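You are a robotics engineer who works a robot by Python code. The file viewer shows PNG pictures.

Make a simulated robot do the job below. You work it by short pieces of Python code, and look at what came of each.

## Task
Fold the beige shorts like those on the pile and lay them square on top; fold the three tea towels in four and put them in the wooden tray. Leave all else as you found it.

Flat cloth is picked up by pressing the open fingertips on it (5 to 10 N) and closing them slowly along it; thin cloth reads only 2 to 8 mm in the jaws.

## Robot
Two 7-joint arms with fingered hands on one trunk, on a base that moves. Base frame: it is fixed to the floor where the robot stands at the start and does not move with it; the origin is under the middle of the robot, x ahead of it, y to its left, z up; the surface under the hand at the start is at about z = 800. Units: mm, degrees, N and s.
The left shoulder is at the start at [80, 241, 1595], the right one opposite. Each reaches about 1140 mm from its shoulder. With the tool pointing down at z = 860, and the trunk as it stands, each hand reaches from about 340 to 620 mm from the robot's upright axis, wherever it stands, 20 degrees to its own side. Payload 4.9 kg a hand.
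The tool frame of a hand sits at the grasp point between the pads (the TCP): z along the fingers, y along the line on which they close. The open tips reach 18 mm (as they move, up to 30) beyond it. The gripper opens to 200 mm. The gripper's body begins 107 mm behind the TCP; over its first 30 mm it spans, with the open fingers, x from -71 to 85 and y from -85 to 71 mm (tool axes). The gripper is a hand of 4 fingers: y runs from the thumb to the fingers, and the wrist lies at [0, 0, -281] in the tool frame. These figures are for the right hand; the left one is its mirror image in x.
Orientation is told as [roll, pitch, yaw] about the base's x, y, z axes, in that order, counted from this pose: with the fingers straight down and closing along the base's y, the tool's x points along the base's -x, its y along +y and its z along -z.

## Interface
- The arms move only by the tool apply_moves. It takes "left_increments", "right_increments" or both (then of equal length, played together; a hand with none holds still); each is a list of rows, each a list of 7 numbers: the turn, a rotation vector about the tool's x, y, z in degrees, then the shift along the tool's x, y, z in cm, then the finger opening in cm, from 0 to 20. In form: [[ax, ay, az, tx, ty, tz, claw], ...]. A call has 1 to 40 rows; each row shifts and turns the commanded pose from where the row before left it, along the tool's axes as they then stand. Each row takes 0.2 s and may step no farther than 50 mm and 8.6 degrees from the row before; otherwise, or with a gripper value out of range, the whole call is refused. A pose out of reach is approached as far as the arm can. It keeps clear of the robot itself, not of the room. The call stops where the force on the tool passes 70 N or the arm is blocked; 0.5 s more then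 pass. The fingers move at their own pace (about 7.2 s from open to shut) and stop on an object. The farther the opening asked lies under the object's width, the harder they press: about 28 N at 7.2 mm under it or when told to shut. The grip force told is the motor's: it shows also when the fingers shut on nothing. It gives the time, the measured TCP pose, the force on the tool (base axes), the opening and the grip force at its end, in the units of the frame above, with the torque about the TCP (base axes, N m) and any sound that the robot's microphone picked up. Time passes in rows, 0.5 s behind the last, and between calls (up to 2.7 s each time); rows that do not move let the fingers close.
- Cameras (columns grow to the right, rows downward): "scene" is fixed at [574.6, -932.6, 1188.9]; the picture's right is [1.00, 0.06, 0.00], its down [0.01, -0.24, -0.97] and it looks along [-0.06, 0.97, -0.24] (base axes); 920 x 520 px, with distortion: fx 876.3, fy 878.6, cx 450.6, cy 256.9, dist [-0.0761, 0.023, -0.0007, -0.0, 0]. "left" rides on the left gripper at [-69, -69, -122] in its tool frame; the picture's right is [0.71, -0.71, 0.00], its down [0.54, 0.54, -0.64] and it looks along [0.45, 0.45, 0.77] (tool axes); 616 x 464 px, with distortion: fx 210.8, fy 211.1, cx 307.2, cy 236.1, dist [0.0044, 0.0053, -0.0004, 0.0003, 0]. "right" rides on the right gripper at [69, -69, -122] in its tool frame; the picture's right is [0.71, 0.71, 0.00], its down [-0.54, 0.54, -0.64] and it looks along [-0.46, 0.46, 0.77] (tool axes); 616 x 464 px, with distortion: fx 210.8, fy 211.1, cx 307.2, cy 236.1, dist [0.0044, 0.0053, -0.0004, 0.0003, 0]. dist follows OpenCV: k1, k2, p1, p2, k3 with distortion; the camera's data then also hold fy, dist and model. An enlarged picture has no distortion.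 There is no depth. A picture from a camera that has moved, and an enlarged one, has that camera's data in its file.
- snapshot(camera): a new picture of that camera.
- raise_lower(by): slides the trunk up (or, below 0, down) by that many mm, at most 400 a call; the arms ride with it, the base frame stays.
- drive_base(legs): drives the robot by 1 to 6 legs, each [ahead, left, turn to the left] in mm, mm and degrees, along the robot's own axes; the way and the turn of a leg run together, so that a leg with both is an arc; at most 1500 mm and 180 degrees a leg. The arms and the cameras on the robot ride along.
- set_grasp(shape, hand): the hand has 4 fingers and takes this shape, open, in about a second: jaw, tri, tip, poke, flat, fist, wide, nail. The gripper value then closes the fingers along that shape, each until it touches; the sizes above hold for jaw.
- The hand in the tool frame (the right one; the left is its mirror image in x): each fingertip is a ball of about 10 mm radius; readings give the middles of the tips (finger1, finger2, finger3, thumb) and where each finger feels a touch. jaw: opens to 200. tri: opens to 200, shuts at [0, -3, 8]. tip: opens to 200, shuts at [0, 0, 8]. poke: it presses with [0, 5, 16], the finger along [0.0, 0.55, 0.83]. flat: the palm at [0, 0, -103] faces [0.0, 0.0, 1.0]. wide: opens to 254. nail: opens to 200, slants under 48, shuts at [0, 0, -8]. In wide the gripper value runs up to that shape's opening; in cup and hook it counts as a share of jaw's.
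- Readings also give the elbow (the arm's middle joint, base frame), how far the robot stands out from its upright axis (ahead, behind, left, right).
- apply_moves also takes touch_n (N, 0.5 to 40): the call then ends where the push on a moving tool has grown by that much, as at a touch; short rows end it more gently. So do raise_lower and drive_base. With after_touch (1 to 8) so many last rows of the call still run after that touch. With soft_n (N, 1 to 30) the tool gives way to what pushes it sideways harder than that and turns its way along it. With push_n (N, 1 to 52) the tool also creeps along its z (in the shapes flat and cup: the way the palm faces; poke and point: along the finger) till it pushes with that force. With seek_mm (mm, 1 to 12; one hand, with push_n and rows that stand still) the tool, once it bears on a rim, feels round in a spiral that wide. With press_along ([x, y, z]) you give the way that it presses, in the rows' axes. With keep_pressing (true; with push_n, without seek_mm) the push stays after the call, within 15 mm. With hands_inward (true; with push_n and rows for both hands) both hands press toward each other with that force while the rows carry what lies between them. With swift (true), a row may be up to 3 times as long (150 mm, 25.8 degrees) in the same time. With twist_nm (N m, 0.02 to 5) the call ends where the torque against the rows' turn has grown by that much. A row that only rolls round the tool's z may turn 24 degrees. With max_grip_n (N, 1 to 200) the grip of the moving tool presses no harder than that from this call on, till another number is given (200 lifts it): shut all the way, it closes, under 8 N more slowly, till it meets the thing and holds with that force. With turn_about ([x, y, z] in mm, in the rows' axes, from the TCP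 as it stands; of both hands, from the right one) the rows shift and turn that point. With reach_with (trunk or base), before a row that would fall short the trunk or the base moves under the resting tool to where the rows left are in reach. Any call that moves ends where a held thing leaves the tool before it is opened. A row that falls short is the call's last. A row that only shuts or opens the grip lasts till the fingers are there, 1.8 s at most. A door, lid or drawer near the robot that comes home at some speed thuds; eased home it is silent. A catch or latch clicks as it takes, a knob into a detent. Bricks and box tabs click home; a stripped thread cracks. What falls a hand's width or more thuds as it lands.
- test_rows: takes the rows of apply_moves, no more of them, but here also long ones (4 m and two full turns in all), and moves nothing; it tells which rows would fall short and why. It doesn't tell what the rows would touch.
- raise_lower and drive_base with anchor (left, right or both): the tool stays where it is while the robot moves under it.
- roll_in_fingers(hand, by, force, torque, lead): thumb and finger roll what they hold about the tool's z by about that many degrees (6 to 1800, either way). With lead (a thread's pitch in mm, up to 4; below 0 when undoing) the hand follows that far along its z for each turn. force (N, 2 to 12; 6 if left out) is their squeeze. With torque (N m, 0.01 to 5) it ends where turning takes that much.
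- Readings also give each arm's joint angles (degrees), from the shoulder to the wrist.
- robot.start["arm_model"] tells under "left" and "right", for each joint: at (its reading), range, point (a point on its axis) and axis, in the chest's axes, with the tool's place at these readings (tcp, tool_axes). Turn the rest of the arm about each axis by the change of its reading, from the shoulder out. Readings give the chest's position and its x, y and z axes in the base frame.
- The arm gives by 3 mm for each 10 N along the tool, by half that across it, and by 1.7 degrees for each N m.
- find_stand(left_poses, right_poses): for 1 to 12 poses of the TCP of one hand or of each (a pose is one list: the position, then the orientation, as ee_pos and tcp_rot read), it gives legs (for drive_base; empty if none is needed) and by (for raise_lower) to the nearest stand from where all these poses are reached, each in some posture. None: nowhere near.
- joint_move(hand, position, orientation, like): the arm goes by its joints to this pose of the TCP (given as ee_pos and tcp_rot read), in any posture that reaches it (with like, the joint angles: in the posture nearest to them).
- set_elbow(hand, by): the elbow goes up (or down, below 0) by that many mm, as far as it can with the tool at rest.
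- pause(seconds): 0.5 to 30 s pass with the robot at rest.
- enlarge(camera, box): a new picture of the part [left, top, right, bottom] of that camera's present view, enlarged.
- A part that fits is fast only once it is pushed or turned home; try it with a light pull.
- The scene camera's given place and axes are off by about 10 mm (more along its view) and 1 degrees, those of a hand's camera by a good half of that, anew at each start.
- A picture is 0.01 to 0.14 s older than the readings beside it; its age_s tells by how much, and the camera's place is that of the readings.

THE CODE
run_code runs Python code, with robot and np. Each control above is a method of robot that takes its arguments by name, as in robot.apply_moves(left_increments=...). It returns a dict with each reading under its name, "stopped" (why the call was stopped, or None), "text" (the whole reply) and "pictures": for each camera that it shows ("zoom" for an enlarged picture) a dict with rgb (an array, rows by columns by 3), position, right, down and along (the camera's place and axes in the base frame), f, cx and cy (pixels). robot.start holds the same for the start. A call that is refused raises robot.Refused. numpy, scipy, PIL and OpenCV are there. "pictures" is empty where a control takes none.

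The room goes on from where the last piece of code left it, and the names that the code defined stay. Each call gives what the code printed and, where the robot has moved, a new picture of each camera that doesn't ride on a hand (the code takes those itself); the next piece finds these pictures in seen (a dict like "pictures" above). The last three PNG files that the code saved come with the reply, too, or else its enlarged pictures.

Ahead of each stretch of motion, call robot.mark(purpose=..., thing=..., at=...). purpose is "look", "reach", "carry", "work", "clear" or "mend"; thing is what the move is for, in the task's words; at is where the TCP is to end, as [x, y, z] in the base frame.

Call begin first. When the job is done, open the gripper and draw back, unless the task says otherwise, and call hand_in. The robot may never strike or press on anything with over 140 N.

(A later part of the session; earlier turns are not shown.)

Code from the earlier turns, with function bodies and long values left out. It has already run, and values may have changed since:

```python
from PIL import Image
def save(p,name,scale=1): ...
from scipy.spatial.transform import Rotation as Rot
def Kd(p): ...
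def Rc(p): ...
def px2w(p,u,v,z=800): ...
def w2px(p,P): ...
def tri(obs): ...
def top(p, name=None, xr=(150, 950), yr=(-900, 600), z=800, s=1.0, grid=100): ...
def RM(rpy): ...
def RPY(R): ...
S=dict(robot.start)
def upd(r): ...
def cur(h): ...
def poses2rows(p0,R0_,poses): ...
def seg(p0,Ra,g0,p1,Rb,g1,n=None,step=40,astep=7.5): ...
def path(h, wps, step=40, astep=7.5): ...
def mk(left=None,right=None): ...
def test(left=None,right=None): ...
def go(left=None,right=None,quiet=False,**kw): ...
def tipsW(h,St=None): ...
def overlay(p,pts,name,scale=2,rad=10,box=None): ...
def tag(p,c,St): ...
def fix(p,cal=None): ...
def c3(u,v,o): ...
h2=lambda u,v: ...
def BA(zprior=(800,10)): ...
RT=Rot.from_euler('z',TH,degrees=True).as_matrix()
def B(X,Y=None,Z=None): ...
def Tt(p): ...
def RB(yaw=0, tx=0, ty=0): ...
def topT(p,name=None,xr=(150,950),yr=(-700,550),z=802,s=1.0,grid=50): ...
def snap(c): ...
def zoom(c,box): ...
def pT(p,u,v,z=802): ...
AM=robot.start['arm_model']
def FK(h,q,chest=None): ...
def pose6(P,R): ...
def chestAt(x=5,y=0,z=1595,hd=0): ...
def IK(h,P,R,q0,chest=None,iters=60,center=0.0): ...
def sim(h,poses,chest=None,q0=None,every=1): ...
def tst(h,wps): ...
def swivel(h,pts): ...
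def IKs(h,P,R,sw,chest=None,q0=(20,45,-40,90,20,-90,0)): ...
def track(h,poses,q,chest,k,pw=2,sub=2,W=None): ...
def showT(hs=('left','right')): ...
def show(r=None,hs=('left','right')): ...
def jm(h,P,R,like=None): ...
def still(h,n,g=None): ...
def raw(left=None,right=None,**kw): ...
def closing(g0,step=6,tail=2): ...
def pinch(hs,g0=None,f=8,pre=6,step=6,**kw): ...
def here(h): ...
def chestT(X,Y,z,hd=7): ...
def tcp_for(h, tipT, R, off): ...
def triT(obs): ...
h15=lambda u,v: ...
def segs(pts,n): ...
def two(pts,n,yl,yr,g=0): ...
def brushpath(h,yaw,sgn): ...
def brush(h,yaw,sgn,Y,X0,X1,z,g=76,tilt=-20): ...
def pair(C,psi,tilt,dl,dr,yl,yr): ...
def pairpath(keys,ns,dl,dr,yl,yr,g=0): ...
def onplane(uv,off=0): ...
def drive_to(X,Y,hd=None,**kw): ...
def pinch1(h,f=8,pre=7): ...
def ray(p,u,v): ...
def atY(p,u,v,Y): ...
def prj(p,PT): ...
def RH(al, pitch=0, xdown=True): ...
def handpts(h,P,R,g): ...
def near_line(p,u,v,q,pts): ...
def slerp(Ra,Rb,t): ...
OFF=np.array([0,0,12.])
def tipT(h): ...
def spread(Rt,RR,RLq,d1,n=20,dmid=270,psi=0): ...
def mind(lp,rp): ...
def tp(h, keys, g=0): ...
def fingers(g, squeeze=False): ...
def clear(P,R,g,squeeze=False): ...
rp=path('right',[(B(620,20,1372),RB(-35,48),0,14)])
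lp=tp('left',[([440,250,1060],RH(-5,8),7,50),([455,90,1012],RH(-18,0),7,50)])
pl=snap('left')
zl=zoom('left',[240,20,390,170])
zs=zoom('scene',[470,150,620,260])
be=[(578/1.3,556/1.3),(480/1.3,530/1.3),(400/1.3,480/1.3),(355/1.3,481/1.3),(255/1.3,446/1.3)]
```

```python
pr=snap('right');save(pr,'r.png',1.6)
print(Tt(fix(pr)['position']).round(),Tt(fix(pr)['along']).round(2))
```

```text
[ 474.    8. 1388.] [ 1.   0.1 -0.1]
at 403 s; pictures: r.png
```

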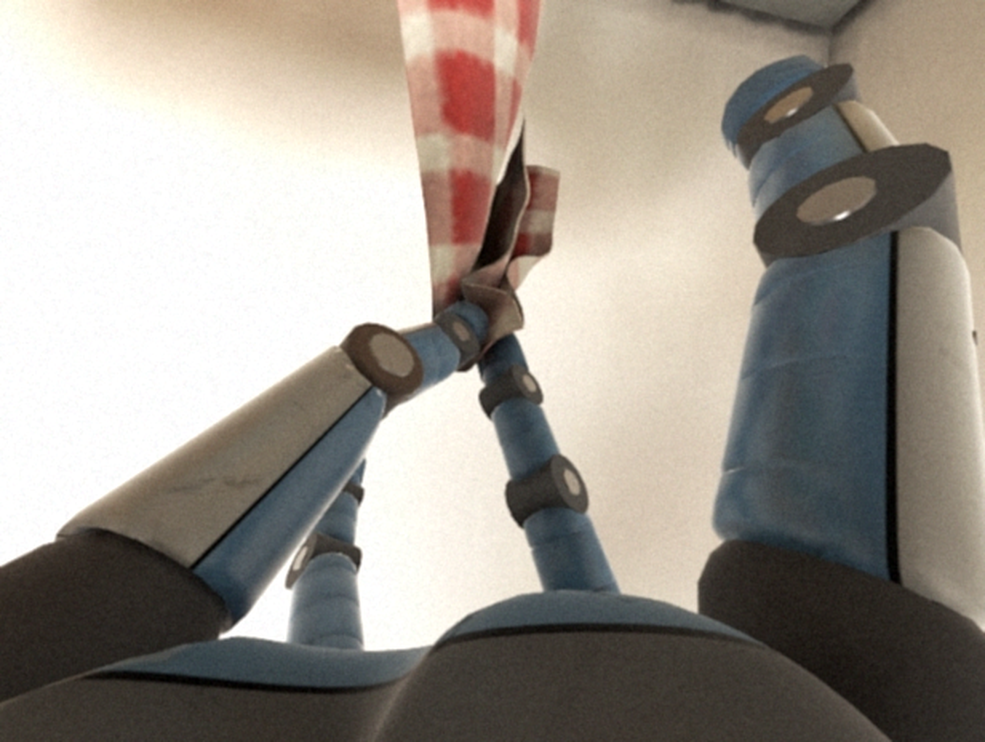

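```python
def RZ(a): return RT@Rot.from_euler('z',a,degrees=True).as_matrix()@RT.T
def roll(R,a): return R@Rot.from_euler('z',a,degrees=True).as_matrix()
def body(h,g,sq):
    sx=1 if h=='right' else -1
    ring=[[55*np.cos(a),55*np.sin(a),-125] for a in np.arange(0,6.28,0.785)]
    return np.vstack([fingers(g,sq),ring,[[sx*72,-72,-125],[sx*75,-75,-150]]])
def gap(Pl,Rl,gl,Pr,Rr,gr):
    A=np.array(Pl)+body('left',gl,gl==0)@Rl.T;C=np.array(Pr)+body('right',gr,gr==0)@Rr.T
    return round(np.linalg.norm(A[:,None]-C[None],axis=2).min()-25)
def gaps(lp,rp): return [gap(a[0],a[1],a[2],b[0],b[1],b[2]) for a,b in zip(lp,rp)]
QR=RZ(75)@RB(-90,32)
rp=tp('right',[([600,20,1257],QR,16)])
for rl in(-20,0,20):
    Ql=roll(RH(-15,0),rl);Pg=tcp_for('left',[583,54,1143],Ql,[0,0,8])
    print(rl,gap(Pg,Ql,40,*rp[-1]),gap(Pg,Ql,0,*rp[-1]))
lp=tp('left',[([470,88,1140],roll(RH(-15,0),-15),16,44)])
print(gaps(lp,rp));sim('right',rp,every=5);sim('left',lp,every=8);r=test(lp,rp)
```

```text
-20 20 20
0 23 15
20 23 11
[142, 129, 117, 106, 94, 84, 74, 66, 59, 53, 49, 48, 48, 51, 56, 62]
right [ 618.   19. 1366.] err 0 0 q [   6.   61.  -90.  121.   18. -105.   31.] elbT [ 452. -396. 1474.]
right [ 611.   17. 1333.] err 0 0 q [ 14.  58. -89. 122.  28. -92.  22.] elbT [ 426. -446. 1453.]
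right [ 605.   15. 1301.] err 0 0 q [ 21.  55. -88. 118.  42. -80.  10.] elbT [ 400. -481. 1437.]
right [ 598.   14. 1267.] err 0 0 q [ 24.  54. -87. 110.  59. -72.  -6.] elbT [ 383. -497. 1426.]
left [ 444.   94. 1020.] err 0 0 q [ 81. -40.  -0.  89.  92. -87. -40.] elbT [  73.  -85. 1320.]
left [ 452.   92. 1084.] err 0 0 q [ 82. -46.  -1. 102.  92. -86. -26.] elbT [  64. -123. 1350.]
left [ 458.   91. 1140.] err 0 0 q [ 82. -51.  -2. 112.  91. -84. -14.] elbT [  58. -151. 1377.]
every row is in reach
left fingertips at the last pose, as now bent (base frame): [[470.0, 73.0, 1280.0], [486.0, 62.0, 1131.0], [440.0, 4.0, 999.0], [461.0, 0.0, 1149.0]]
right fingertips at the last pose, as now bent (base frame): [[490.0, -13.0, 1261.0], [598.0, -49.0, 1261.0], [704.0, -100.0, 1262.0], [595.0, -62.0, 1252.0]]
at 403 s; pictures: scene
```

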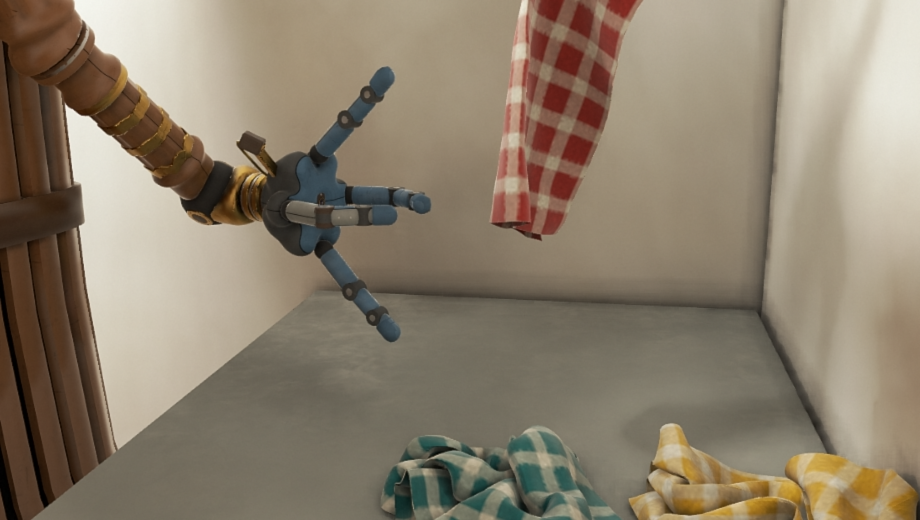

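```python
lp=tp('left',[([462,92,1130],roll(RH(-15,0),-10),16,44)])
robot.mark(purpose='mend',thing='corner of the red tea towel',at=list(lp[-1][0]))
go(lp,rp,quiet=True);showT()
pl=snap('left');save(pl,'l.png',1.5)
zs=zoom('scene',[380,0,720,380]);save(zs,'zs.png',1.3)
pr=snap('right');save(pr,'r.png',1.3)
```

```text
t 407.6 stopped: None baseT [ 38.5 -66.6] -11.6 chest z 1687.8
  left [ 449.8   94.6 1130. ] [-90.7 -80.2  75.6] F [-1.5, -1.6, -2.5] w 43.4 gf 0.0 elb [  54. -145. 1371.] q [ 81. -50.  -1. 111.  93. -85. -20.]
  right [ 599.2   13.1 1267.4] [ 31.6  -0.2 -15.2] F [-3.2, -0.6, 0.9] w 0.0 gf 28.1 elb [ 385. -496. 1426.] q [ 24.  54. -87. 111.  59. -73.  -5.]
at 408 s; pictures: scene, l.png, zs.png, r.png
```

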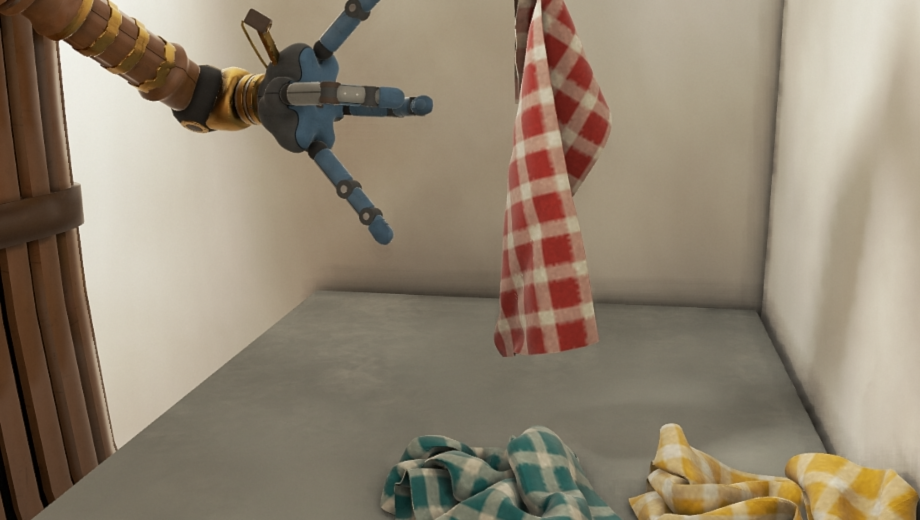

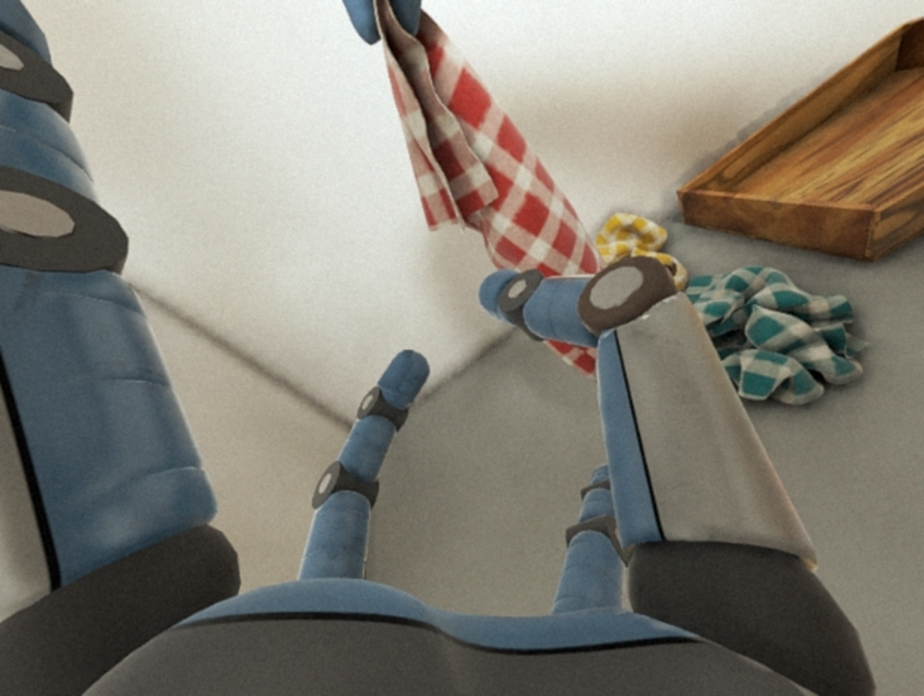

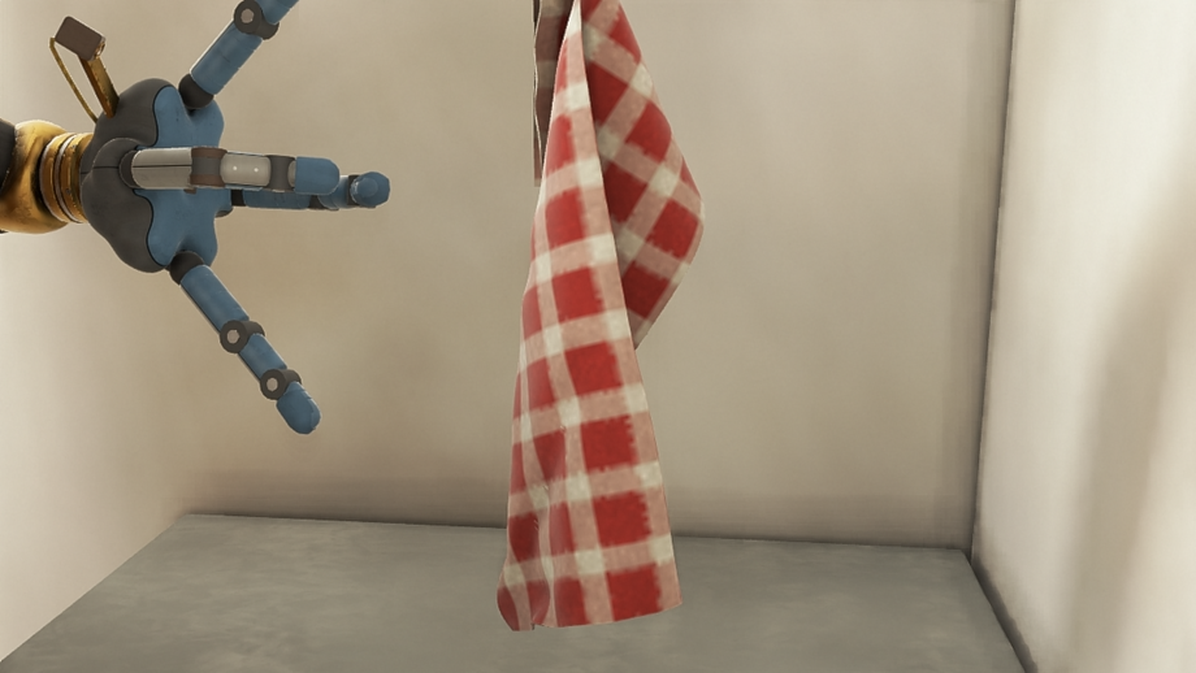

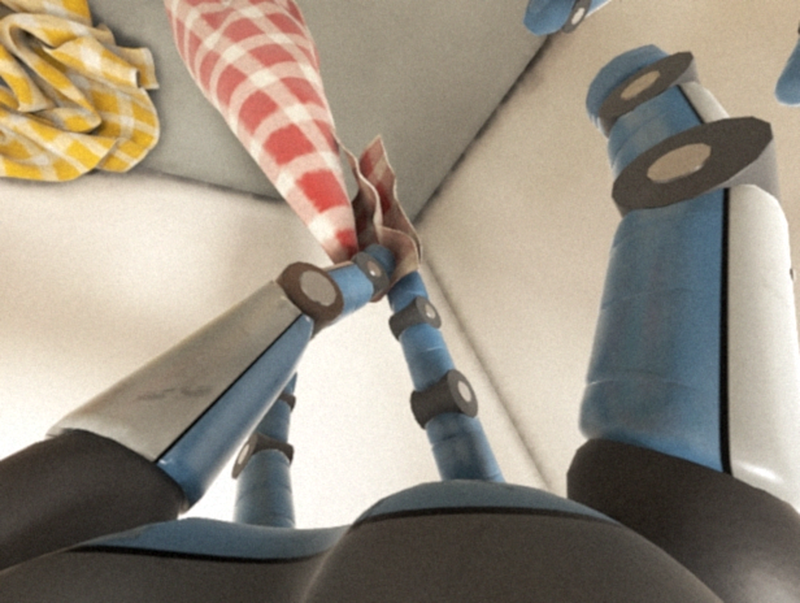

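```python
zl=zoom('left',[235,40,375,190]);save(zl,'zl.png',1.6)
zr=zoom('right',[230,80,350,210]);save(zr,'zr.png',1.4)
zs=zoom('scene',[470,20,620,140]);save(zs,'zs.png',1)
```

```text
at 408 s; pictures: zl.png, zr.png, zs.png
```

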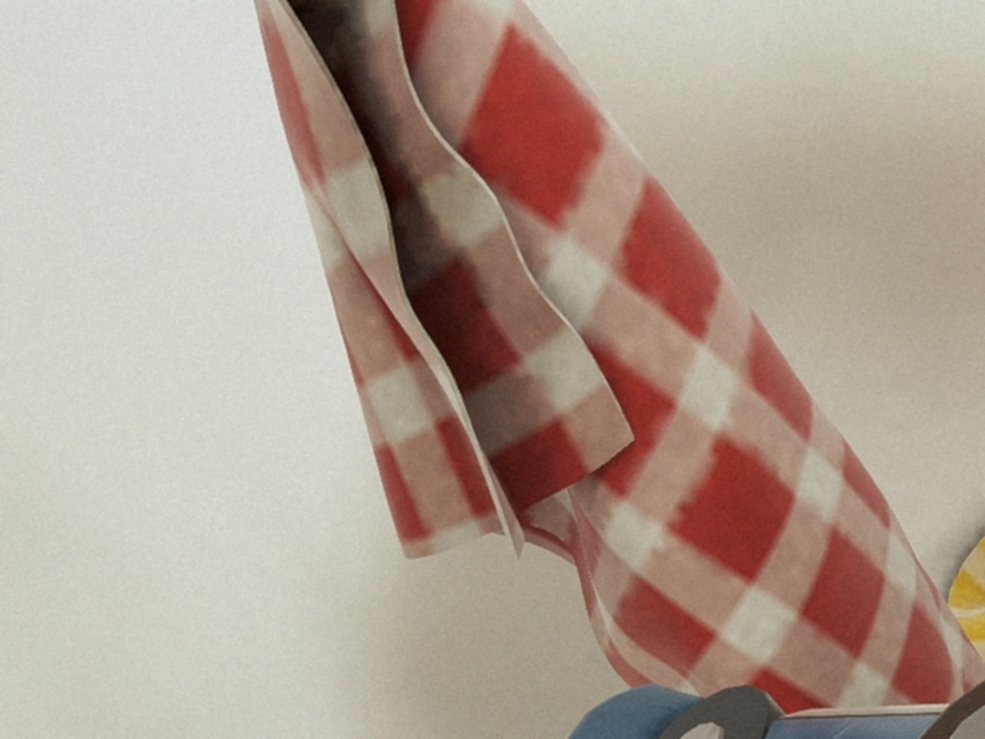

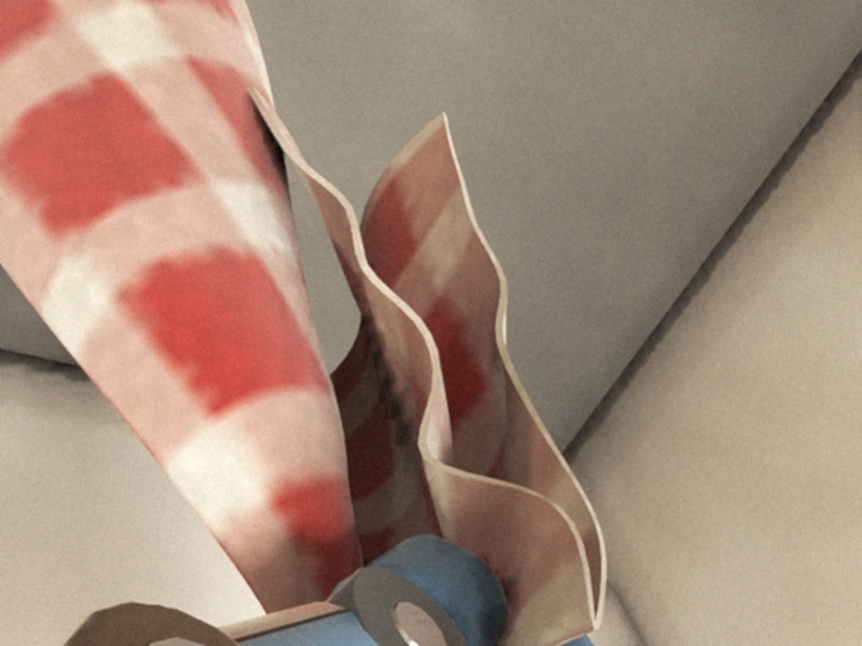

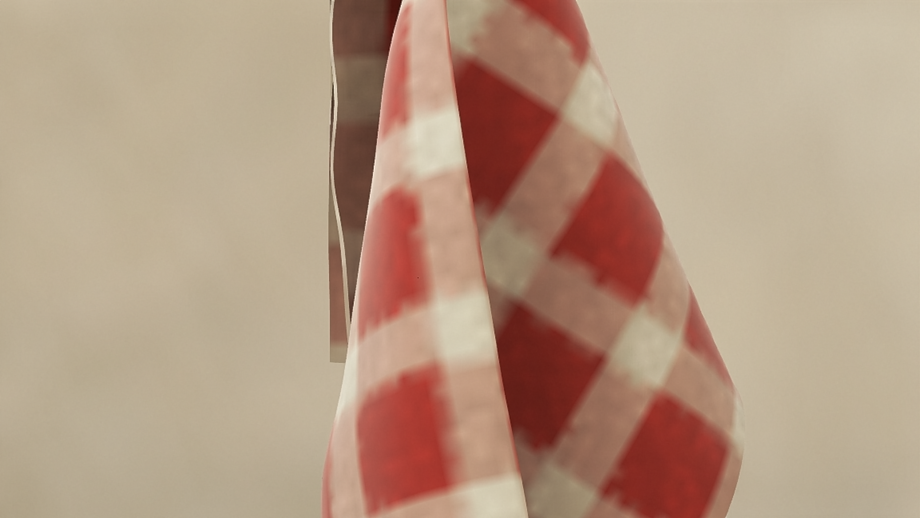

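```python
print('C',triT([(zl,519/1.6,558/1.6),(zr,444/1.4,113/1.4),(zs,331,361)]))
print('D',triT([(zl,633/1.6,438/1.6),(zr,250/1.4,88/1.4)]))
cb=[(444/1.4,113/1.4),(400/1.4,155/1.4),(365/1.4,205/1.4),(360/1.4,240/1.4)]
for uv in[(500,532),(455,547),(407,558)]: print('bottom',uv,near_line(zl,uv[0]/1.6,uv[1]/1.6,zr,cb))
ce=[(444/1.4,113/1.4),(470/1.4,220/1.4),(500/1.4,275/1.4),(505/1.4,360/1.4),(590/1.4,510/1.4)]
for uv in[(495,480),(455,385),(410,305),(385,200)]: print('edge',uv,near_line(zl,uv[0]/1.6,uv[1]/1.6,zr,ce))
print('fold',triT([(zl,407/1.6,558/1.6),(zs,740,450)]))
```

```text
C (array([ 578.,   49., 1132.]), array([0.8, 1. , 0.8]))
D (array([ 588.,   10., 1135.]), array([0.7, 0.7]))
bottom (500, 532) (np.float64(0.0849583990751303), array([ 609.,   46., 1132.]))
bottom (455, 547) (np.float64(6.095264148194163), array([ 612.,   53., 1132.]))
bottom (407, 558) (np.float64(12.585356483706896), array([ 613.,   59., 1134.]))
edge (495, 480) (np.float64(0.032815936400320794), array([ 577.,   43., 1150.]))
edge (455, 385) (np.float64(0.025188713272063783), array([ 578.,   39., 1170.]))
edge (410, 305) (np.float64(0.031206068338819937), array([ 578.,   38., 1188.]))
edge (385, 200) (np.float64(0.0117058848928534), array([ 578.,   31., 1205.]))
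fold (array([ 676.,   69., 1118.]), array([9.3, 9.3]))
at 408 s; pictures: none, as the robot has not moved
```

```python
Ql=roll(RH(-8,0),-14);Pg=tcp_for('left',[593,45.5,1149],Ql,[0,0,8])
Pr,Rr=cur('right');print(gap(Pg,Ql,22,Pr,Rr,0),gap(Pg,Ql,0,Pr,Rr,0))
lp=path('left',[(Pg-Ql[:,2]*55,Ql,22,5),(Pg,Ql,22,5)])
print([gap(a[0],a[1],a[2],Pr,Rr,0) for a in lp])
robot.mark(purpose='mend',thing='corner of the red tea towel',at=list(Pg))
go(lp,quiet=True);showT(['left'])
zl=zoom('left',[210,120,410,300]);save(zl,'zl.png',1.5)
zr=zoom('right',[230,60,390,220]);save(zr,'zr.png',1.4)
```

```text
26 26
[46, 39, 32, 25, 19, 20, 24, 28, 30, 26]
t 410.6 stopped: None baseT [ 38.5 -66.6] -11.6 chest z 1689.0
  left [ 585.6   46.8 1148.2] [-89.3 -75.9  81.2] F [-1.0, -3.0, -1.8] w 21.4 gf 0.1 elb [  88. -173. 1389.] q [ 86. -53. -20. 110.  87. -65. -19.]
at 411 s; pictures: scene, zl.png, zr.png
```

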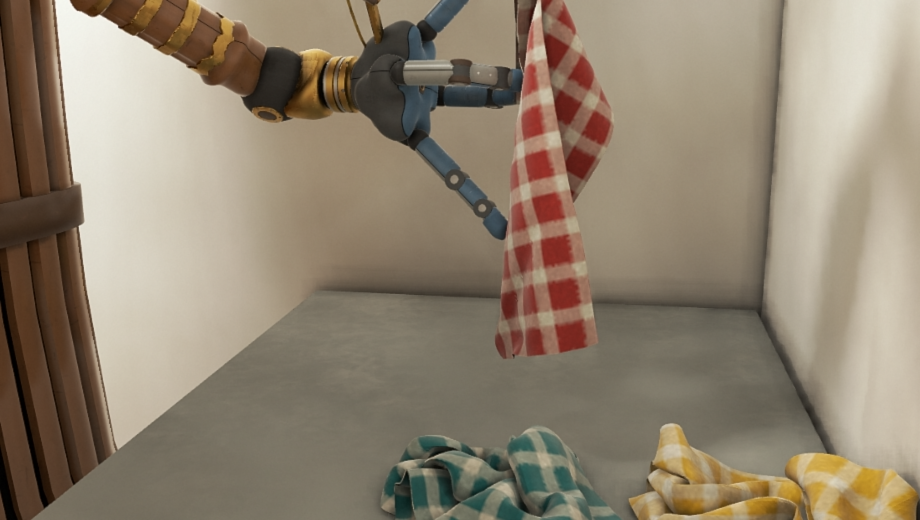

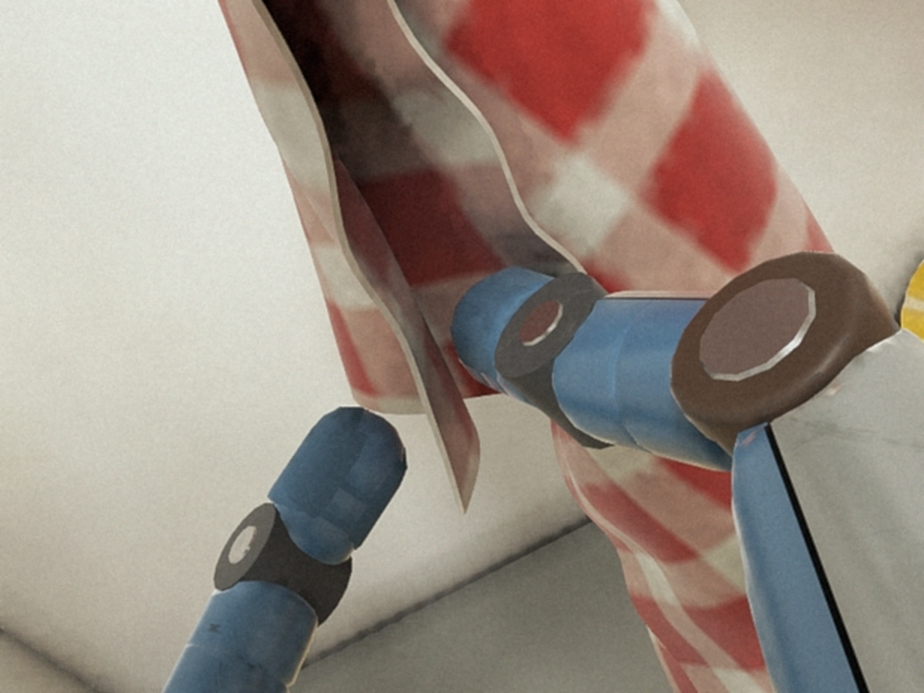

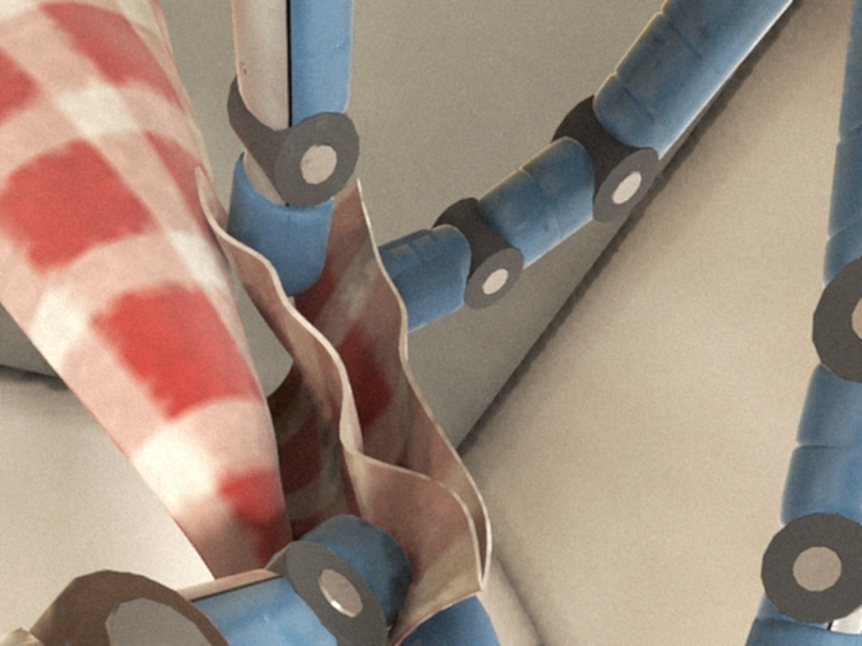

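```python
raw(left=[[0,0,0,0,0,0.2,1.2]]+still('left',1,0))
zl=zoom('left',[210,120,410,300]);save(zl,'zl.png',1.2)
QL1=roll(RH(-8,35),-110)
l0=tipT('left');r0=tipT('right');Ql0=cur('left')[1];Qr0=cur('right')[1]
lp=tp('left',[(l0+[0,5,25],Ql0,5),(l0+[0,25,90],slerp(Ql0,QL1,0.25),5),([610,90,1360],QL1,14)])
rp=tp('right',[(r0+[0,0,25],Qr0,5,26),(r0+[-15,-110,70],Qr0,5,40),([480,-130,1120],RH(20,25,False),14,44)])
print(gaps(lp,rp));sim('left',lp,every=4);sim('right',rp,every=4);r=test(lp,rp)
def maxstep(h,p):
    P,R=cur(h);a=0;d=0
    for q,Q,_ in p:
        d=max(d,np.linalg.norm(q-P));a=max(a,np.degrees(np.linalg.norm(Rot.from_matrix(R.T@Q).as_rotvec())));P,R=q,Q
    return round(d),round(a,1)
print(maxstep('left',lp),maxstep('right',rp))
```

```text
t 413.3 stopped: None baseT [ 38.5 -66.6] -11.6 chest z 1689.0
  left [ 587.6   46.7 1149.1] [-89.4 -75.9  81.3] F [-1.1, -5.3, 0.0] w 0.0 gf 27.8 elb [  89. -172. 1389.] q [ 86. -53. -20. 110.  87. -65. -19.]
[19, 20, 21, 22, 23, 4, 11, 38, 69, 89, 71, 57, 39, 27, 25, 22, 25, 24, 31, 47, 69, 95, 126, 162]
left [ 588.   48. 1154.] err 0 0 q [ 86. -53. -21. 111.  87. -64. -19.] elbT [  89. -173. 1390.]
left [ 588.   52. 1174.] err 0 0 q [ 86. -54. -21. 114.  85. -64. -16.] elbT [  85. -178. 1396.]
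left [ 588.   67. 1227.] err 0 0 q [ 88. -62. -23. 127.  74. -59.  11.] elbT [  89. -216. 1444.]
left [ 590.   74. 1268.] err 0 0 q [ 81. -64. -29. 137.  56. -49.  47.] elbT [  49. -215. 1459.]
left [ 594.   80. 1304.] err 10 1 q [ 81. -64. -36. 144.  34. -50.  84.] elbT [  51. -217. 1462.]
left [ 597.   86. 1340.] err 53 4 q [ 89. -64. -45. 144.  20. -58. 108.] elbT [ 108. -232. 1465.]
left [ 600.   91. 1367.] err 83 1 q [103. -64. -56. 144.   5. -76. 124.] elbT [ 211. -237. 1471.]
right [ 599.   13. 1271.] err 0 0 q [ 24.  54. -87. 111.  59. -73.  -5.] elbT [ 386. -496. 1428.]
right [ 599.   13. 1291.] err 0 0 q [ 23.  55. -85. 112.  60. -75.  -4.] elbT [ 393. -497. 1437.]
right [ 587.  -75. 1327.] err 0 0 q [ 35.  57. -85. 119.  66. -78.  -8.] elbT [ 355. -564. 1447.]
right [ 560. -107. 1291.] err 0 0 q [ 55.  41. -94. 126.  58. -72.   4.] elbT [ 218. -571. 1350.]
right [ 527. -118. 1230.] err 0 0 q [  94.   31. -128.  129.   44.  -53.   24.] elbT [  43. -526. 1292.]
right [ 494. -128. 1169.] err 34 6 q [ 103.   36. -143.  127.   27.  -34.   66.] elbT [  -8. -541. 1306.]
right [ 470. -134. 1125.] err 81 14 q [ 103.   35. -143.  125.   17.  -38.  100.] elbT [  -5. -535. 1302.]
left hand would fall short: row 18, 19, 20, 21, 22, 23, 24 (row 18: joint 2, 4 at its end (1 is at the shoulder); short by 6.0 mm and 3.0 degrees; the last pose is in reach with the trunk moved by 100.0 mm; with reach_with the robot looks for a place from which the rows are in reach)
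right hand would fall short: row 22, 23, 24 (row 22: joint 3 at its end (1 is at the shoulder); short by 13.0 mm and 7.0 degrees; another posture of the arm reaches the last pose; with reach_with the robot looks for a place from which the rows are in reach)
left fingertips at the last pose, as now bent (base frame): [[616.0, 131.0, 1331.0], [612.0, 20.0, 1352.0], [603.0, -101.0, 1399.0], [617.0, 17.0, 1365.0]]
right fingertips at the last pose, as now bent (base frame): [[503.0, -177.0, 1228.0], [462.0, -193.0, 1123.0], [408.0, -199.0, 1017.0], [459.0, -177.0, 1120.0]]
(14, np.float64(5.4)) (24, np.float64(9.6))
at 414 s; pictures: scene, zl.png
```

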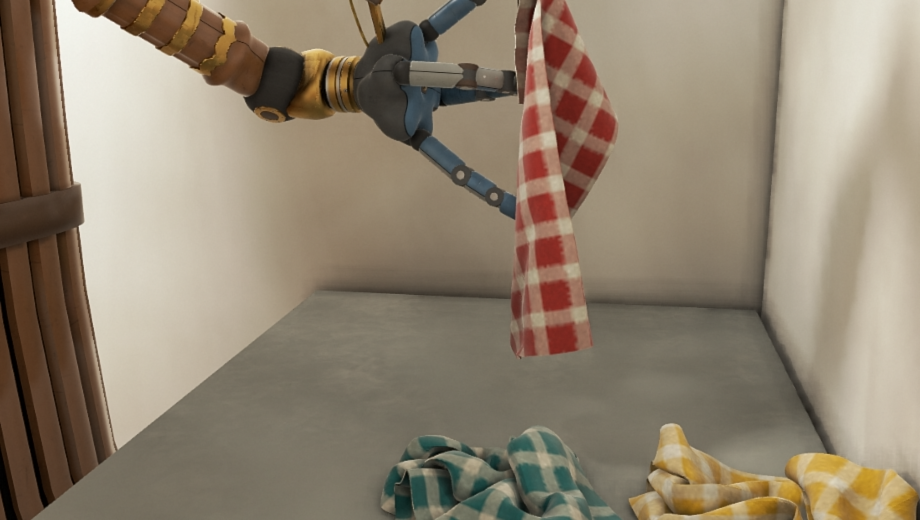

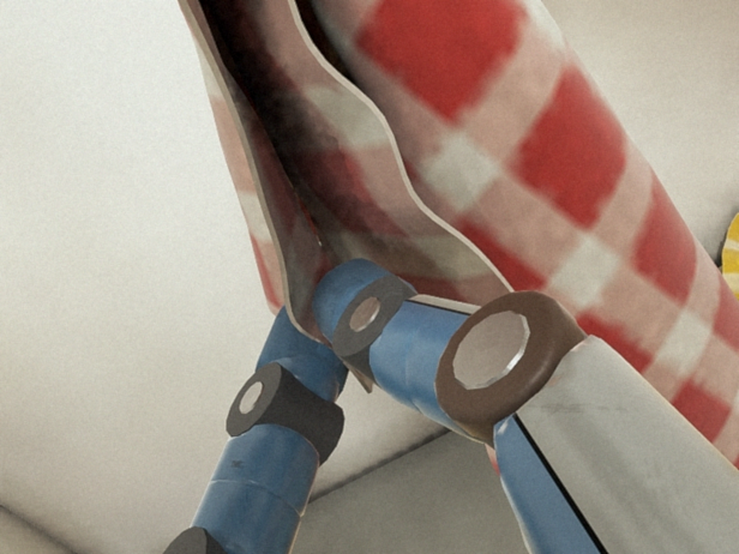

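```python
ps=snap('scene')
for uv in[(118,450),(85,230),(68,60)]: print(uv,[atY(ps,*uv,Y) for Y in(-150,-66,0)])
pts=Tt(FK('left',S['left_joint angles'])[2]);print(pts.round(),[prj(ps,x) for x in pts])
print(AM['left']['range'],AM['right']['range']);print(S['stands out'],S['trunk travel left (down, up)'])
z=zoom('scene',[0,0,260,260]);save(z,'z.png',1.2)
print(robot.start['text'][:3000])
```

```text
(118, 450) [array([ 223., -150.,  817.]), array([167., -66., 772.]), array([123.,   0., 736.])]
(85, 230) [array([ 214., -150., 1031.]), array([ 157.,  -66., 1012.]), array([112.,   0., 997.])]
(68, 60) [array([ 214., -150., 1181.]), array([ 157.,  -66., 1180.]), array([ 112.,    0., 1180.])]
[[ 165.  153. 1799.]
 [ 165.  153. 1689.]
 [ 136.   50. 1608.]
 [  88. -172. 1389.]
 [ 157. -105. 1290.]
 [ 307.   88. 1151.]
 [ 376.   78. 1151.]] [array([ 147.8, -525.6]), array([ 154.4, -413. ]), array([  81.9, -371.5]), array([-102.9, -191.6]), array([ 31.5, -62.5]), array([273.9,  82.5]), array([331. ,  82.5])]
[[-107.0, 107.0], [-66.0, 124.0], [-147.0, 147.0], [2.0, 147.0], [-164.0, 164.0], [-115.0, 115.0], [-172.0, 172.0]] [[-107.0, 107.0], [-66.0, 124.0], [-147.0, 147.0], [2.0, 147.0], [-164.0, 164.0], [-115.0, 115.0], [-172.0, 172.0]]
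[660.0, 300.0, 330.0, 420.0] [-707.0, 133.0]
time: 0.0
left_ee_pos: [388.3, 308.7, 999.8]
left_tcp_rot: [0.1, 0.2, -0.1]
left_contact_force: [0.0, 0.0, 0.0]
left_wrist_torque: [0.0, 0.0, 0.0]
left_grip_width: 199.9
left_gripper_force: 0.2
left_shape: jaw
left_fingertips: [[-110.3, 0.4, 8.8], [0.1, 110.5, 8.3], [110.5, -0.3, 8.4], [0.3, -110.2, 8.4]]
left_joint angles: [93.0, -37.7, -52.9, 129.6, -30.0, -102.6, 36.0]
left_elbow: [126.0, -10.0, 1226.0]
right_ee_pos: [668.3, -110.3, 1020.5]
right_tcp_rot: [0.0, 0.1, 0.0]
right_contact_force: [0.0, 0.0, 0.0]
right_wrist_torque: [0.0, 0.0, 0.0]
right_grip_width: 199.9
right_gripper_force: 0.2
right_shape: jaw
right_fingertips: [[109.4, -0.4, 7.4], [0.2, 109.0, 7.9], [-109.3, 0.2, 8.5], [-0.8, -109.3, 7.9]]
right_joint angles: [35.7, 44.6, -80.0, 90.2, 44.1, -97.1, -42.7]
right_elbow: [363.0, -394.0, 1282.0]
trunk travel left (down, up): [-613.0, 227.0]
robot x, y, heading: [5.7, 1.5, 0.2]
stands out: [790.0, 300.0, 430.0, 490.0]
chest position: [5.6, -1.2, 1595.1]
chest axes: [[1.0, -0.0001, -0.0035], [0.0001, 1.0, 0.0008], [0.0035, -0.0008, 1.0]]
at 416 s; pictures: z.png
```

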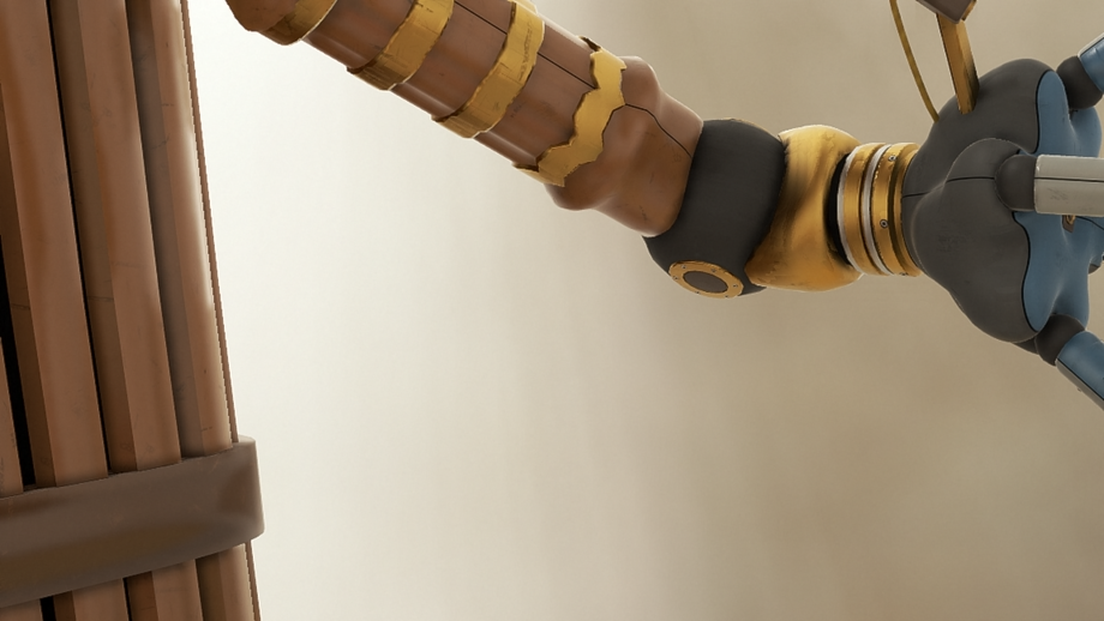

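```python
def LH(al,pitch,rl): return roll(RH(al,pitch),rl)
Y0=-10
def keysL(Y0=Y0):
    return [([185,Y0,1120],LH(0,20,-160)),([185,Y0+175,935],LH(0,15,-150)),([185,Y0+20,825],LH(0,8,-97)),([185,Y0+72,812],LH(0,15,-90)),([235,Y0+72,990],RB(90,25)),([390,Y0+72,836],RB(90,-35))]
def keysR(Y0=Y0):
    return [([535,Y0,1120],RB(0,0,15)),([535,Y0+175,935],RB(0,0,5)),([535,Y0+20,836],RB(0,0,35))]
def chain(h,keys,chests,q0,n=6,verbose=False):
    q=np.array(q0,float);worst=0;mm=999;rg=np.array(AM[h]['range']);out=[]
    for k in range(len(keys)):
        for i in range(1,(n if k else 1)+1):
            t=i/n if k else 1;a=keys[max(k-1,0)];b=keys[k]
            R=slerp(a[1],b[1],t);P=B(np.array(a[0],float)*(1-t)+np.array(b[0],float)*t)-R@OFF
            q,e,ea,pts=IK(h,P,R,q,chests[k],iters=60 if k else 200);worst=max(worst,e+ea*3);mm=min(mm,np.minimum(q-rg[:,0],rg[:,1]-q).min())
        out.append((q.round(),Tt(pts[3]).round()))
    if verbose:
        for o in out: print('   ',h,*o)
    return round(worst),round(mm)
for (X,Y,hd) in[(-70,-250,40),(-120,-200,30),(-150,-200,20),(-130,-120,10),(-60,-280,55)]:
    c1=chestT(X,Y,1690,hd);c2=chestT(X,Y,1560,hd)
    print(X,Y,hd,'R',chain('right',keysR(),[c1,c2,c2],S['right_joint angles']),[chain('left',keysL(),[c1]+[c2]*5,q0) for q0 in([86,-53,-20,110,87,-65,90],[40,-35,0,95,110,-50,90],[90,30,-90,100,0,0,90],[10,-20,30,100,90,-70,90])])
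```

```text
-70 -250 40 R (0, 29) [(101, 3), (10, 2), (170, 2), (10, 2)]
-120 -200 30 R (0, 31) [(174, 2), (145, 3), (259, 2), (153, 2)]
-150 -200 20 R (0, 34) [(165, 2), (210, 3), (199, 2), (222, 3)]
-130 -120 10 R (0, 34) [(138, 2), (135, 2), (249, 2), (129, 2)]
-60 -280 55 R (0, 11) [(120, 4), (54, 2), (130, 2), (54, 2)]
at 416 s; pictures: none, as the robot has not moved
```

```python
for (X,Y,hd) in[(-70,-250,40),(-130,-120,10)]:
    c1=chestT(X,Y,1690,hd);c2=chestT(X,Y,1560,hd)
    print(X,Y,hd,chain('right',keysR(),[c1,c2,c2],S['right_joint angles'],verbose=True))
    print(chain('left',keysL(),[c1]+[c2]*5,[40,-35,0,95,110,-50,90],verbose=True))
    print(chain('left',keysL(),[c1]+[c2]*5,[86,-53,-20,110,87,-65,90],verbose=True))
```

```text
right [  65.   53. -102.  108.   52.  -77.   -4.] [ 478. -497. 1415.]
    right [ 27.  55. -89.  74.  57. -77.  -1.] [ 493. -265. 1308.]
    right [  77.   41. -114.   90.   54.  -42.  -26.] [ 391. -522. 1213.]
-70 -250 40 (0, 29)
    left [ 18. -53.  -9. 124.  71. -48. 154.] [-336. -300. 1385.]
    left [ 15. -31.   6. 106.  84. -59. 142.] [-285. -176. 1156.]
    left [ 24. -36.  -6.  83. 103. -60.  53.] [-262. -222. 1172.]
    left [ 21. -33.  -3.  87.  94. -55.  57.] [-265. -200. 1162.]
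    left [ 28. -26. -38. 133.  -1. -91. 144.] [-206. -181. 1144.]
    left [-39.  53.  53.  12. -53. -94. 170.] [ 202.   21. 1310.]
(10, 2)
    left [ 65. -60. -11. 124.  59. -86. 135.] [ -65. -367. 1429.]
    left [ 69. -34. -16. 106.  65. -89. 133.] [ -83. -219. 1168.]
    left [ 62. -38.  -8.  83.  77. -84.  53.] [-111. -256. 1184.]
    left [ 61. -36. -11.  87.  71. -79.  53.] [-114. -238. 1173.]
    left [ 67. -51. -51. 133. -14. -86. 108.] [ -38. -325. 1261.]
    left [104. -44. -98.  63. -62. -97. 148.] [ 110. -170. 1243.]
(101, 3)
    right [ 33.  57. -93.  89.  63. -73. -24.] [ 345. -452. 1445.]
    right [ -3.  60. -86.  54.  65. -71. -22.] [ 357. -217. 1344.]
    right [ 37.  41. -91.  69.  72. -49. -54.] [ 265. -437. 1222.]
-130 -120 10 (0, 34)
    left [ 18. -63. -18. 122. 113. -13. 114.] [-430.  -57. 1453.]
    left [ 14. -52.   4. 112. 117. -30. 116.] [-396.    3. 1249.]
    left [ 45. -47.  -8.  82. 119. -57.  34.] [-264. -119. 1226.]
    left [ 42. -47.  -5.  88. 112. -49.  38.] [-278. -104. 1222.]
    left [ 69. -64. -40. 139. -14. -70. 121.] [-146. -254. 1334.]
    left [ 104.  -32.  -95.   78.  -44. -111.  157.] [  38.  -70. 1183.]
(135, 2)
    left [ 20. -64. -18. 122. 109. -15. 118.] [-425.  -70. 1457.]
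    left [ 12. -52.   4. 112. 119. -28. 115.] [-401.   13. 1250.]
    left [ 44. -47.  -8.  82. 119. -56.  34.] [-268. -116. 1226.]
    left [ 41. -47.  -5.  88. 113. -48.  37.] [-282. -100. 1222.]
    left [ 69. -64. -40. 139. -14. -70. 121.] [-147. -253. 1333.]
    left [ 104.  -33.  -94.   78.  -46. -111.  157.] [  40.  -74. 1186.]
(138, 2)
at 416 s; pictures: none, as the robot has not moved
```

```python
def keysL(Y0=Y0):
    return [([185,Y0,1120],LH(0,20,-160)),([185,Y0+175,935],LH(0,15,-150)),([185,Y0+20,825],LH(0,8,-97)),([185,Y0+72,812],LH(0,15,-90)),([250,Y0+72,990],RB(90,55)),([400,Y0+72,1150],RB(90,45))]
def keysL2(Y0=Y0):
    return [([185,Y0,1120],RB(0,15,0)),([185,Y0+175,935],RB(0,0,5)),([185,Y0+20,836],RB(0,0,35)),([120,Y0,880],RB(45,40,10)),([185,Y0+72,812],LH(0,15,-90)),([250,Y0+72,990],RB(90,55)),([400,Y0+72,1150],RB(90,45))]
for (X,Y,hd) in[(-100,-250,30),(-150,-200,20),(-180,-150,15),(-200,-120,20),(-160,-250,25),(-150,-250,15),(-200,-180,30)]:
    c1=chestT(X,Y,1690,hd);c2=chestT(X,Y,1560,hd)
    print(X,Y,hd,'R',chain('right',keysR(),[c1,c2,c2],S['right_joint angles']),'L',[chain('left',keysL(),[c1]+[c2]*5,q0) for q0 in([86,-53,-20,110,87,-65,90],[40,-35,0,95,110,-50,90])],'L2',chain('left',keysL2(),[c1]+[c2]*6,[60,-21,-5,134,12,-99,50]))
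```

```text
-100 -250 30 R (0, 31) L [(0, 4), (0, 5)] L2 (76, 2)
-150 -200 20 R (0, 34) L [(0, 2), (0, 5)] L2 (0, 2)
-180 -150 15 R (0, 35) L [(0, 2), (0, 3)] L2 (0, 3)
-200 -120 20 R (0, 34) L [(0, 2), (0, 3)] L2 (0, 2)
-160 -250 25 R (0, 31) L [(0, 3), (0, 4)] L2 (0, 3)
-150 -250 15 R (65, 4) L [(0, 4), (0, 3)] L2 (31, 2)
-200 -180 30 R (0, 34) L [(0, 3), (0, 5)] L2 (0, 4)
at 416 s; pictures: none, as the robot has not moved
```

```python
Pl,Rl=cur('left');q=np.array(S['left_joint angles'],float);sw0=swivel('left',FK('left',q)[2]);print(sw0)
qs={}
for d in np.arange(0,91,15):
    q,e,pts,sw=IKs('left',Pl,Rl,sw0-np.sign(sw0)*d,q0=q);qs[d]=q;print(d,round(sw),q.round(),Tt(pts[3]).round(),round(e))
```

```text
-86.55018691582441
0 -87 [ 86. -53. -21. 110.  87. -64. -19.] [  90. -172. 1389.] 0
15 -72 [ 72. -49. -21. 110.  95. -52. -19.] [  24. -124. 1365.] 0
30 -57 [ 57. -45. -20. 110. 105. -39. -23.] [ -27.  -59. 1343.] 0
45 -42 [ 40. -41. -17. 110. 121. -27. -32.] [ -60.   18. 1325.] 0
60 -27 [ 22. -38. -12. 110. 150. -18. -55.] [ -72.  101. 1311.] 0
75 -22 [ 16. -37. -10. 110. 164. -17. -67.] [ -71.  128. 1308.] 1
90 -21 [ 16. -37. -10. 110. 164. -17. -66.] [ -71.  129. 1308.] 1
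at 416 s; pictures: none, as the robot has not moved
```

```python
ch=chestT(38.5,-66.6,1749,-11.6);dz=np.array([0,0,60.])
l0=tipT('left')+dz;r0=tipT('right')+dz;Ql0=cur('left')[1];Qr0=cur('right')[1]
def tpf(p,R,keys,g=0):
    out=[];p=np.array(p,float)
    for k in keys:
        q=np.array(k[0],float);Q=k[1];n=k[2];gg=k[3] if len(k)>3 else g
        for i in range(1,n+1):
            Ri=slerp(R,Q,i/n);out.append((B(p+(q-p)*i/n)-Ri@OFF,Ri,gg))
        p,R=q,Q
    return out
QL1=LH(-15,10,-100)
KL=[(l0+[15,0,55],Ql0,5),(l0+[20,20,65],slerp(Ql0,QL1,0.1),4),([660,90,1355],QL1,11),([660,90,1355],QL1,9)]
QRm=RB(-80,35,10)
KR=[(r0+[15,0,55],Qr0,5,26),(r0+[15,-110,110],RB(-25,5,35),4,40),([640,-190,1280],QRm,9,44),([590,-70,1030],RH(50,10,False),11,44)]
lp=tpf(l0,Ql0,KL);rp=tpf(r0,Qr0,KR)
print(gaps(lp,rp));qL=sim('left',lp,chest=ch,every=4);qR=sim('right',rp,chest=ch,every=3)
```

```text
[18, 18, 18, 18, 18, 29, 50, 80, 113, 100, 97, 91, 79, 76, 64, 31, 2, 6, 30, 59, 66, 74, 83, 94, 107, 122, 139, 159, 182]
left [ 591.   47. 1220.] err 0 0 q [ 86. -53. -22. 111.  86. -63. -18.] elbT [  87. -173. 1452.]
left [ 603.   47. 1264.] err 0 0 q [ 86. -56. -24. 118.  82. -62. -13.] elbT [  83. -184. 1466.]
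left [ 608.   67. 1274.] err 0 0 q [ 87. -55. -25. 120.  78. -62.   0.] elbT [  90. -182. 1461.]
left [ 622.   76. 1305.] err 0 0 q [ 91. -57. -28. 127.  66. -65.  37.] elbT [ 117. -196. 1473.]
left [ 637.   86. 1335.] err 0 0 q [ 99. -58. -33. 132.  55. -74.  71.] elbT [ 166. -205. 1481.]
left [ 649.   93. 1357.] err 0 0 q [104. -57. -37. 135.  50. -81.  96.] elbT [ 198. -201. 1478.]
left [ 649.   93. 1357.] err 0 0 q [104. -57. -37. 135.  50. -81.  96.] elbT [ 198. -201. 1478.]
left [ 649.   93. 1357.] err 0 0 q [104. -57. -37. 135.  50. -81.  96.] elbT [ 198. -201. 1478.]
right [ 602.   13. 1337.] err 0 0 q [ 24.  54. -86. 110.  60. -73.  -6.] elbT [ 386. -495. 1493.]
right [ 611.   13. 1370.] err 0 0 q [ 22.  57. -83. 110.  63. -75.  -5.] elbT [ 400. -493. 1511.]
right [ 614.  -42. 1409.] err 0 0 q [ 29.  57. -80. 113.  70. -78.  -5.] elbT [ 381. -532. 1517.]
right [ 616. -108. 1420.] err 0 0 q [ 38.  55. -79. 117.  71. -80.   0.] elbT [ 338. -573. 1504.]
right [ 622. -140. 1371.] err 0 0 q [ 45.  49. -86. 123.  52. -79.  17.] elbT [ 286. -576. 1459.]
right [ 629. -171. 1322.] err 0 0 q [ 50.  42. -93. 125.  32. -81.  31.] elbT [ 240. -557. 1414.]
right [ 629. -182. 1267.] err 0 0 q [  59.   33. -101.  122.   21.  -76.   40.] elbT [ 183. -527. 1372.]
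right [ 615. -152. 1197.] err 0 0 q [  76.   28. -115.  114.   31.  -54.   40.] elbT [ 112. -511. 1348.]
right [ 601. -121. 1127.] err 0 0 q [  80.   30. -125.  101.   53.  -27.   34.] elbT [  94. -518. 1349.]
right [ 587.  -90. 1056.] err 0 0 q [  91.   18. -130.   80.  115.  -27.  -24.] elbT [  70. -435. 1316.]
right [ 582.  -79. 1032.] err 0 0 q [  98.   12. -132.   70.  124.  -35.  -34.] elbT [  71. -390. 1307.]
at 416 s; pictures: none, as the robot has not moved
```

```python
robot.mark(purpose='mend',thing='red tea towel',at=list(B(660,90,1355)))
upd(robot.raise_lower(by=60))
l0=tipT('left');r0=tipT('right');Ql0=cur('left')[1];Qr0=cur('right')[1]
QL1=LH(-15,12,-100)
lp=tp('left',[(l0+[15,0,55],Ql0,5),(l0+[20,20,65],slerp(Ql0,QL1,0.1),4),([665,90,1355],QL1,12)])
rp=tp('right',[(r0+[15,0,55],Qr0,5,26),(r0+[15,-115,110],RB(-25,5,35),4,40),([630,-260,1250],RB(-70,25,25),12,44)])
print(gaps(lp,rp),maxstep('left',lp),maxstep('right',rp));r=test(lp,rp)
if 'every row' in r['text'] and min(gaps(lp,rp))>10:
    go(lp,rp,quiet=True)
showT()
zs=zoom('scene',[430,0,800,400]);save(zs,'zs.png',1.3)
pr=snap('right');pl=snap('left');Image.fromarray(np.hstack([pl['rgb'],pr['rgb']])).save('lr.png')
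```

```text
[18, 18, 18, 18, 18, 29, 51, 82, 115, 113, 119, 124, 122, 120, 120, 110, 95, 86, 86, 99, 122] (11, np.float64(6.5)) (32, np.float64(3.6))
every row is in reach
left fingertips at the last pose, as now bent (base frame): [[704.0, 118.0, 1337.0], [671.0, 19.0, 1348.0], [626.0, -96.0, 1376.0], [668.0, 11.0, 1361.0]]
right fingertips at the last pose, as now bent (base frame): [[557.0, -229.0, 1283.0], [597.0, -331.0, 1254.0], [624.0, -443.0, 1226.0], [585.0, -335.0, 1245.0]]
t 422.3 stopped: None baseT [ 38.5 -66.6] -11.6 chest z 1748.9
  left [ 653.    94.4 1357.5] [-77.8  10.   77.2] F [-1.6, -2.8, -2.5] w 0.0 gf 3.1 elb [ 122. -153. 1424.] q [ 89. -48. -36. 136.  50. -70. 109.]
  right [ 624.9 -263.4 1259.1] [ 32.8  14.5 -65.5] F [-1.6, 0.4, 0.9] w 43.6 gf 0.0 elb [ 157. -578. 1393.] q [ 68.  38. -97. 118.  47. -73.  13.]
at 423 s; pictures: scene, zs.png, lr.png
```

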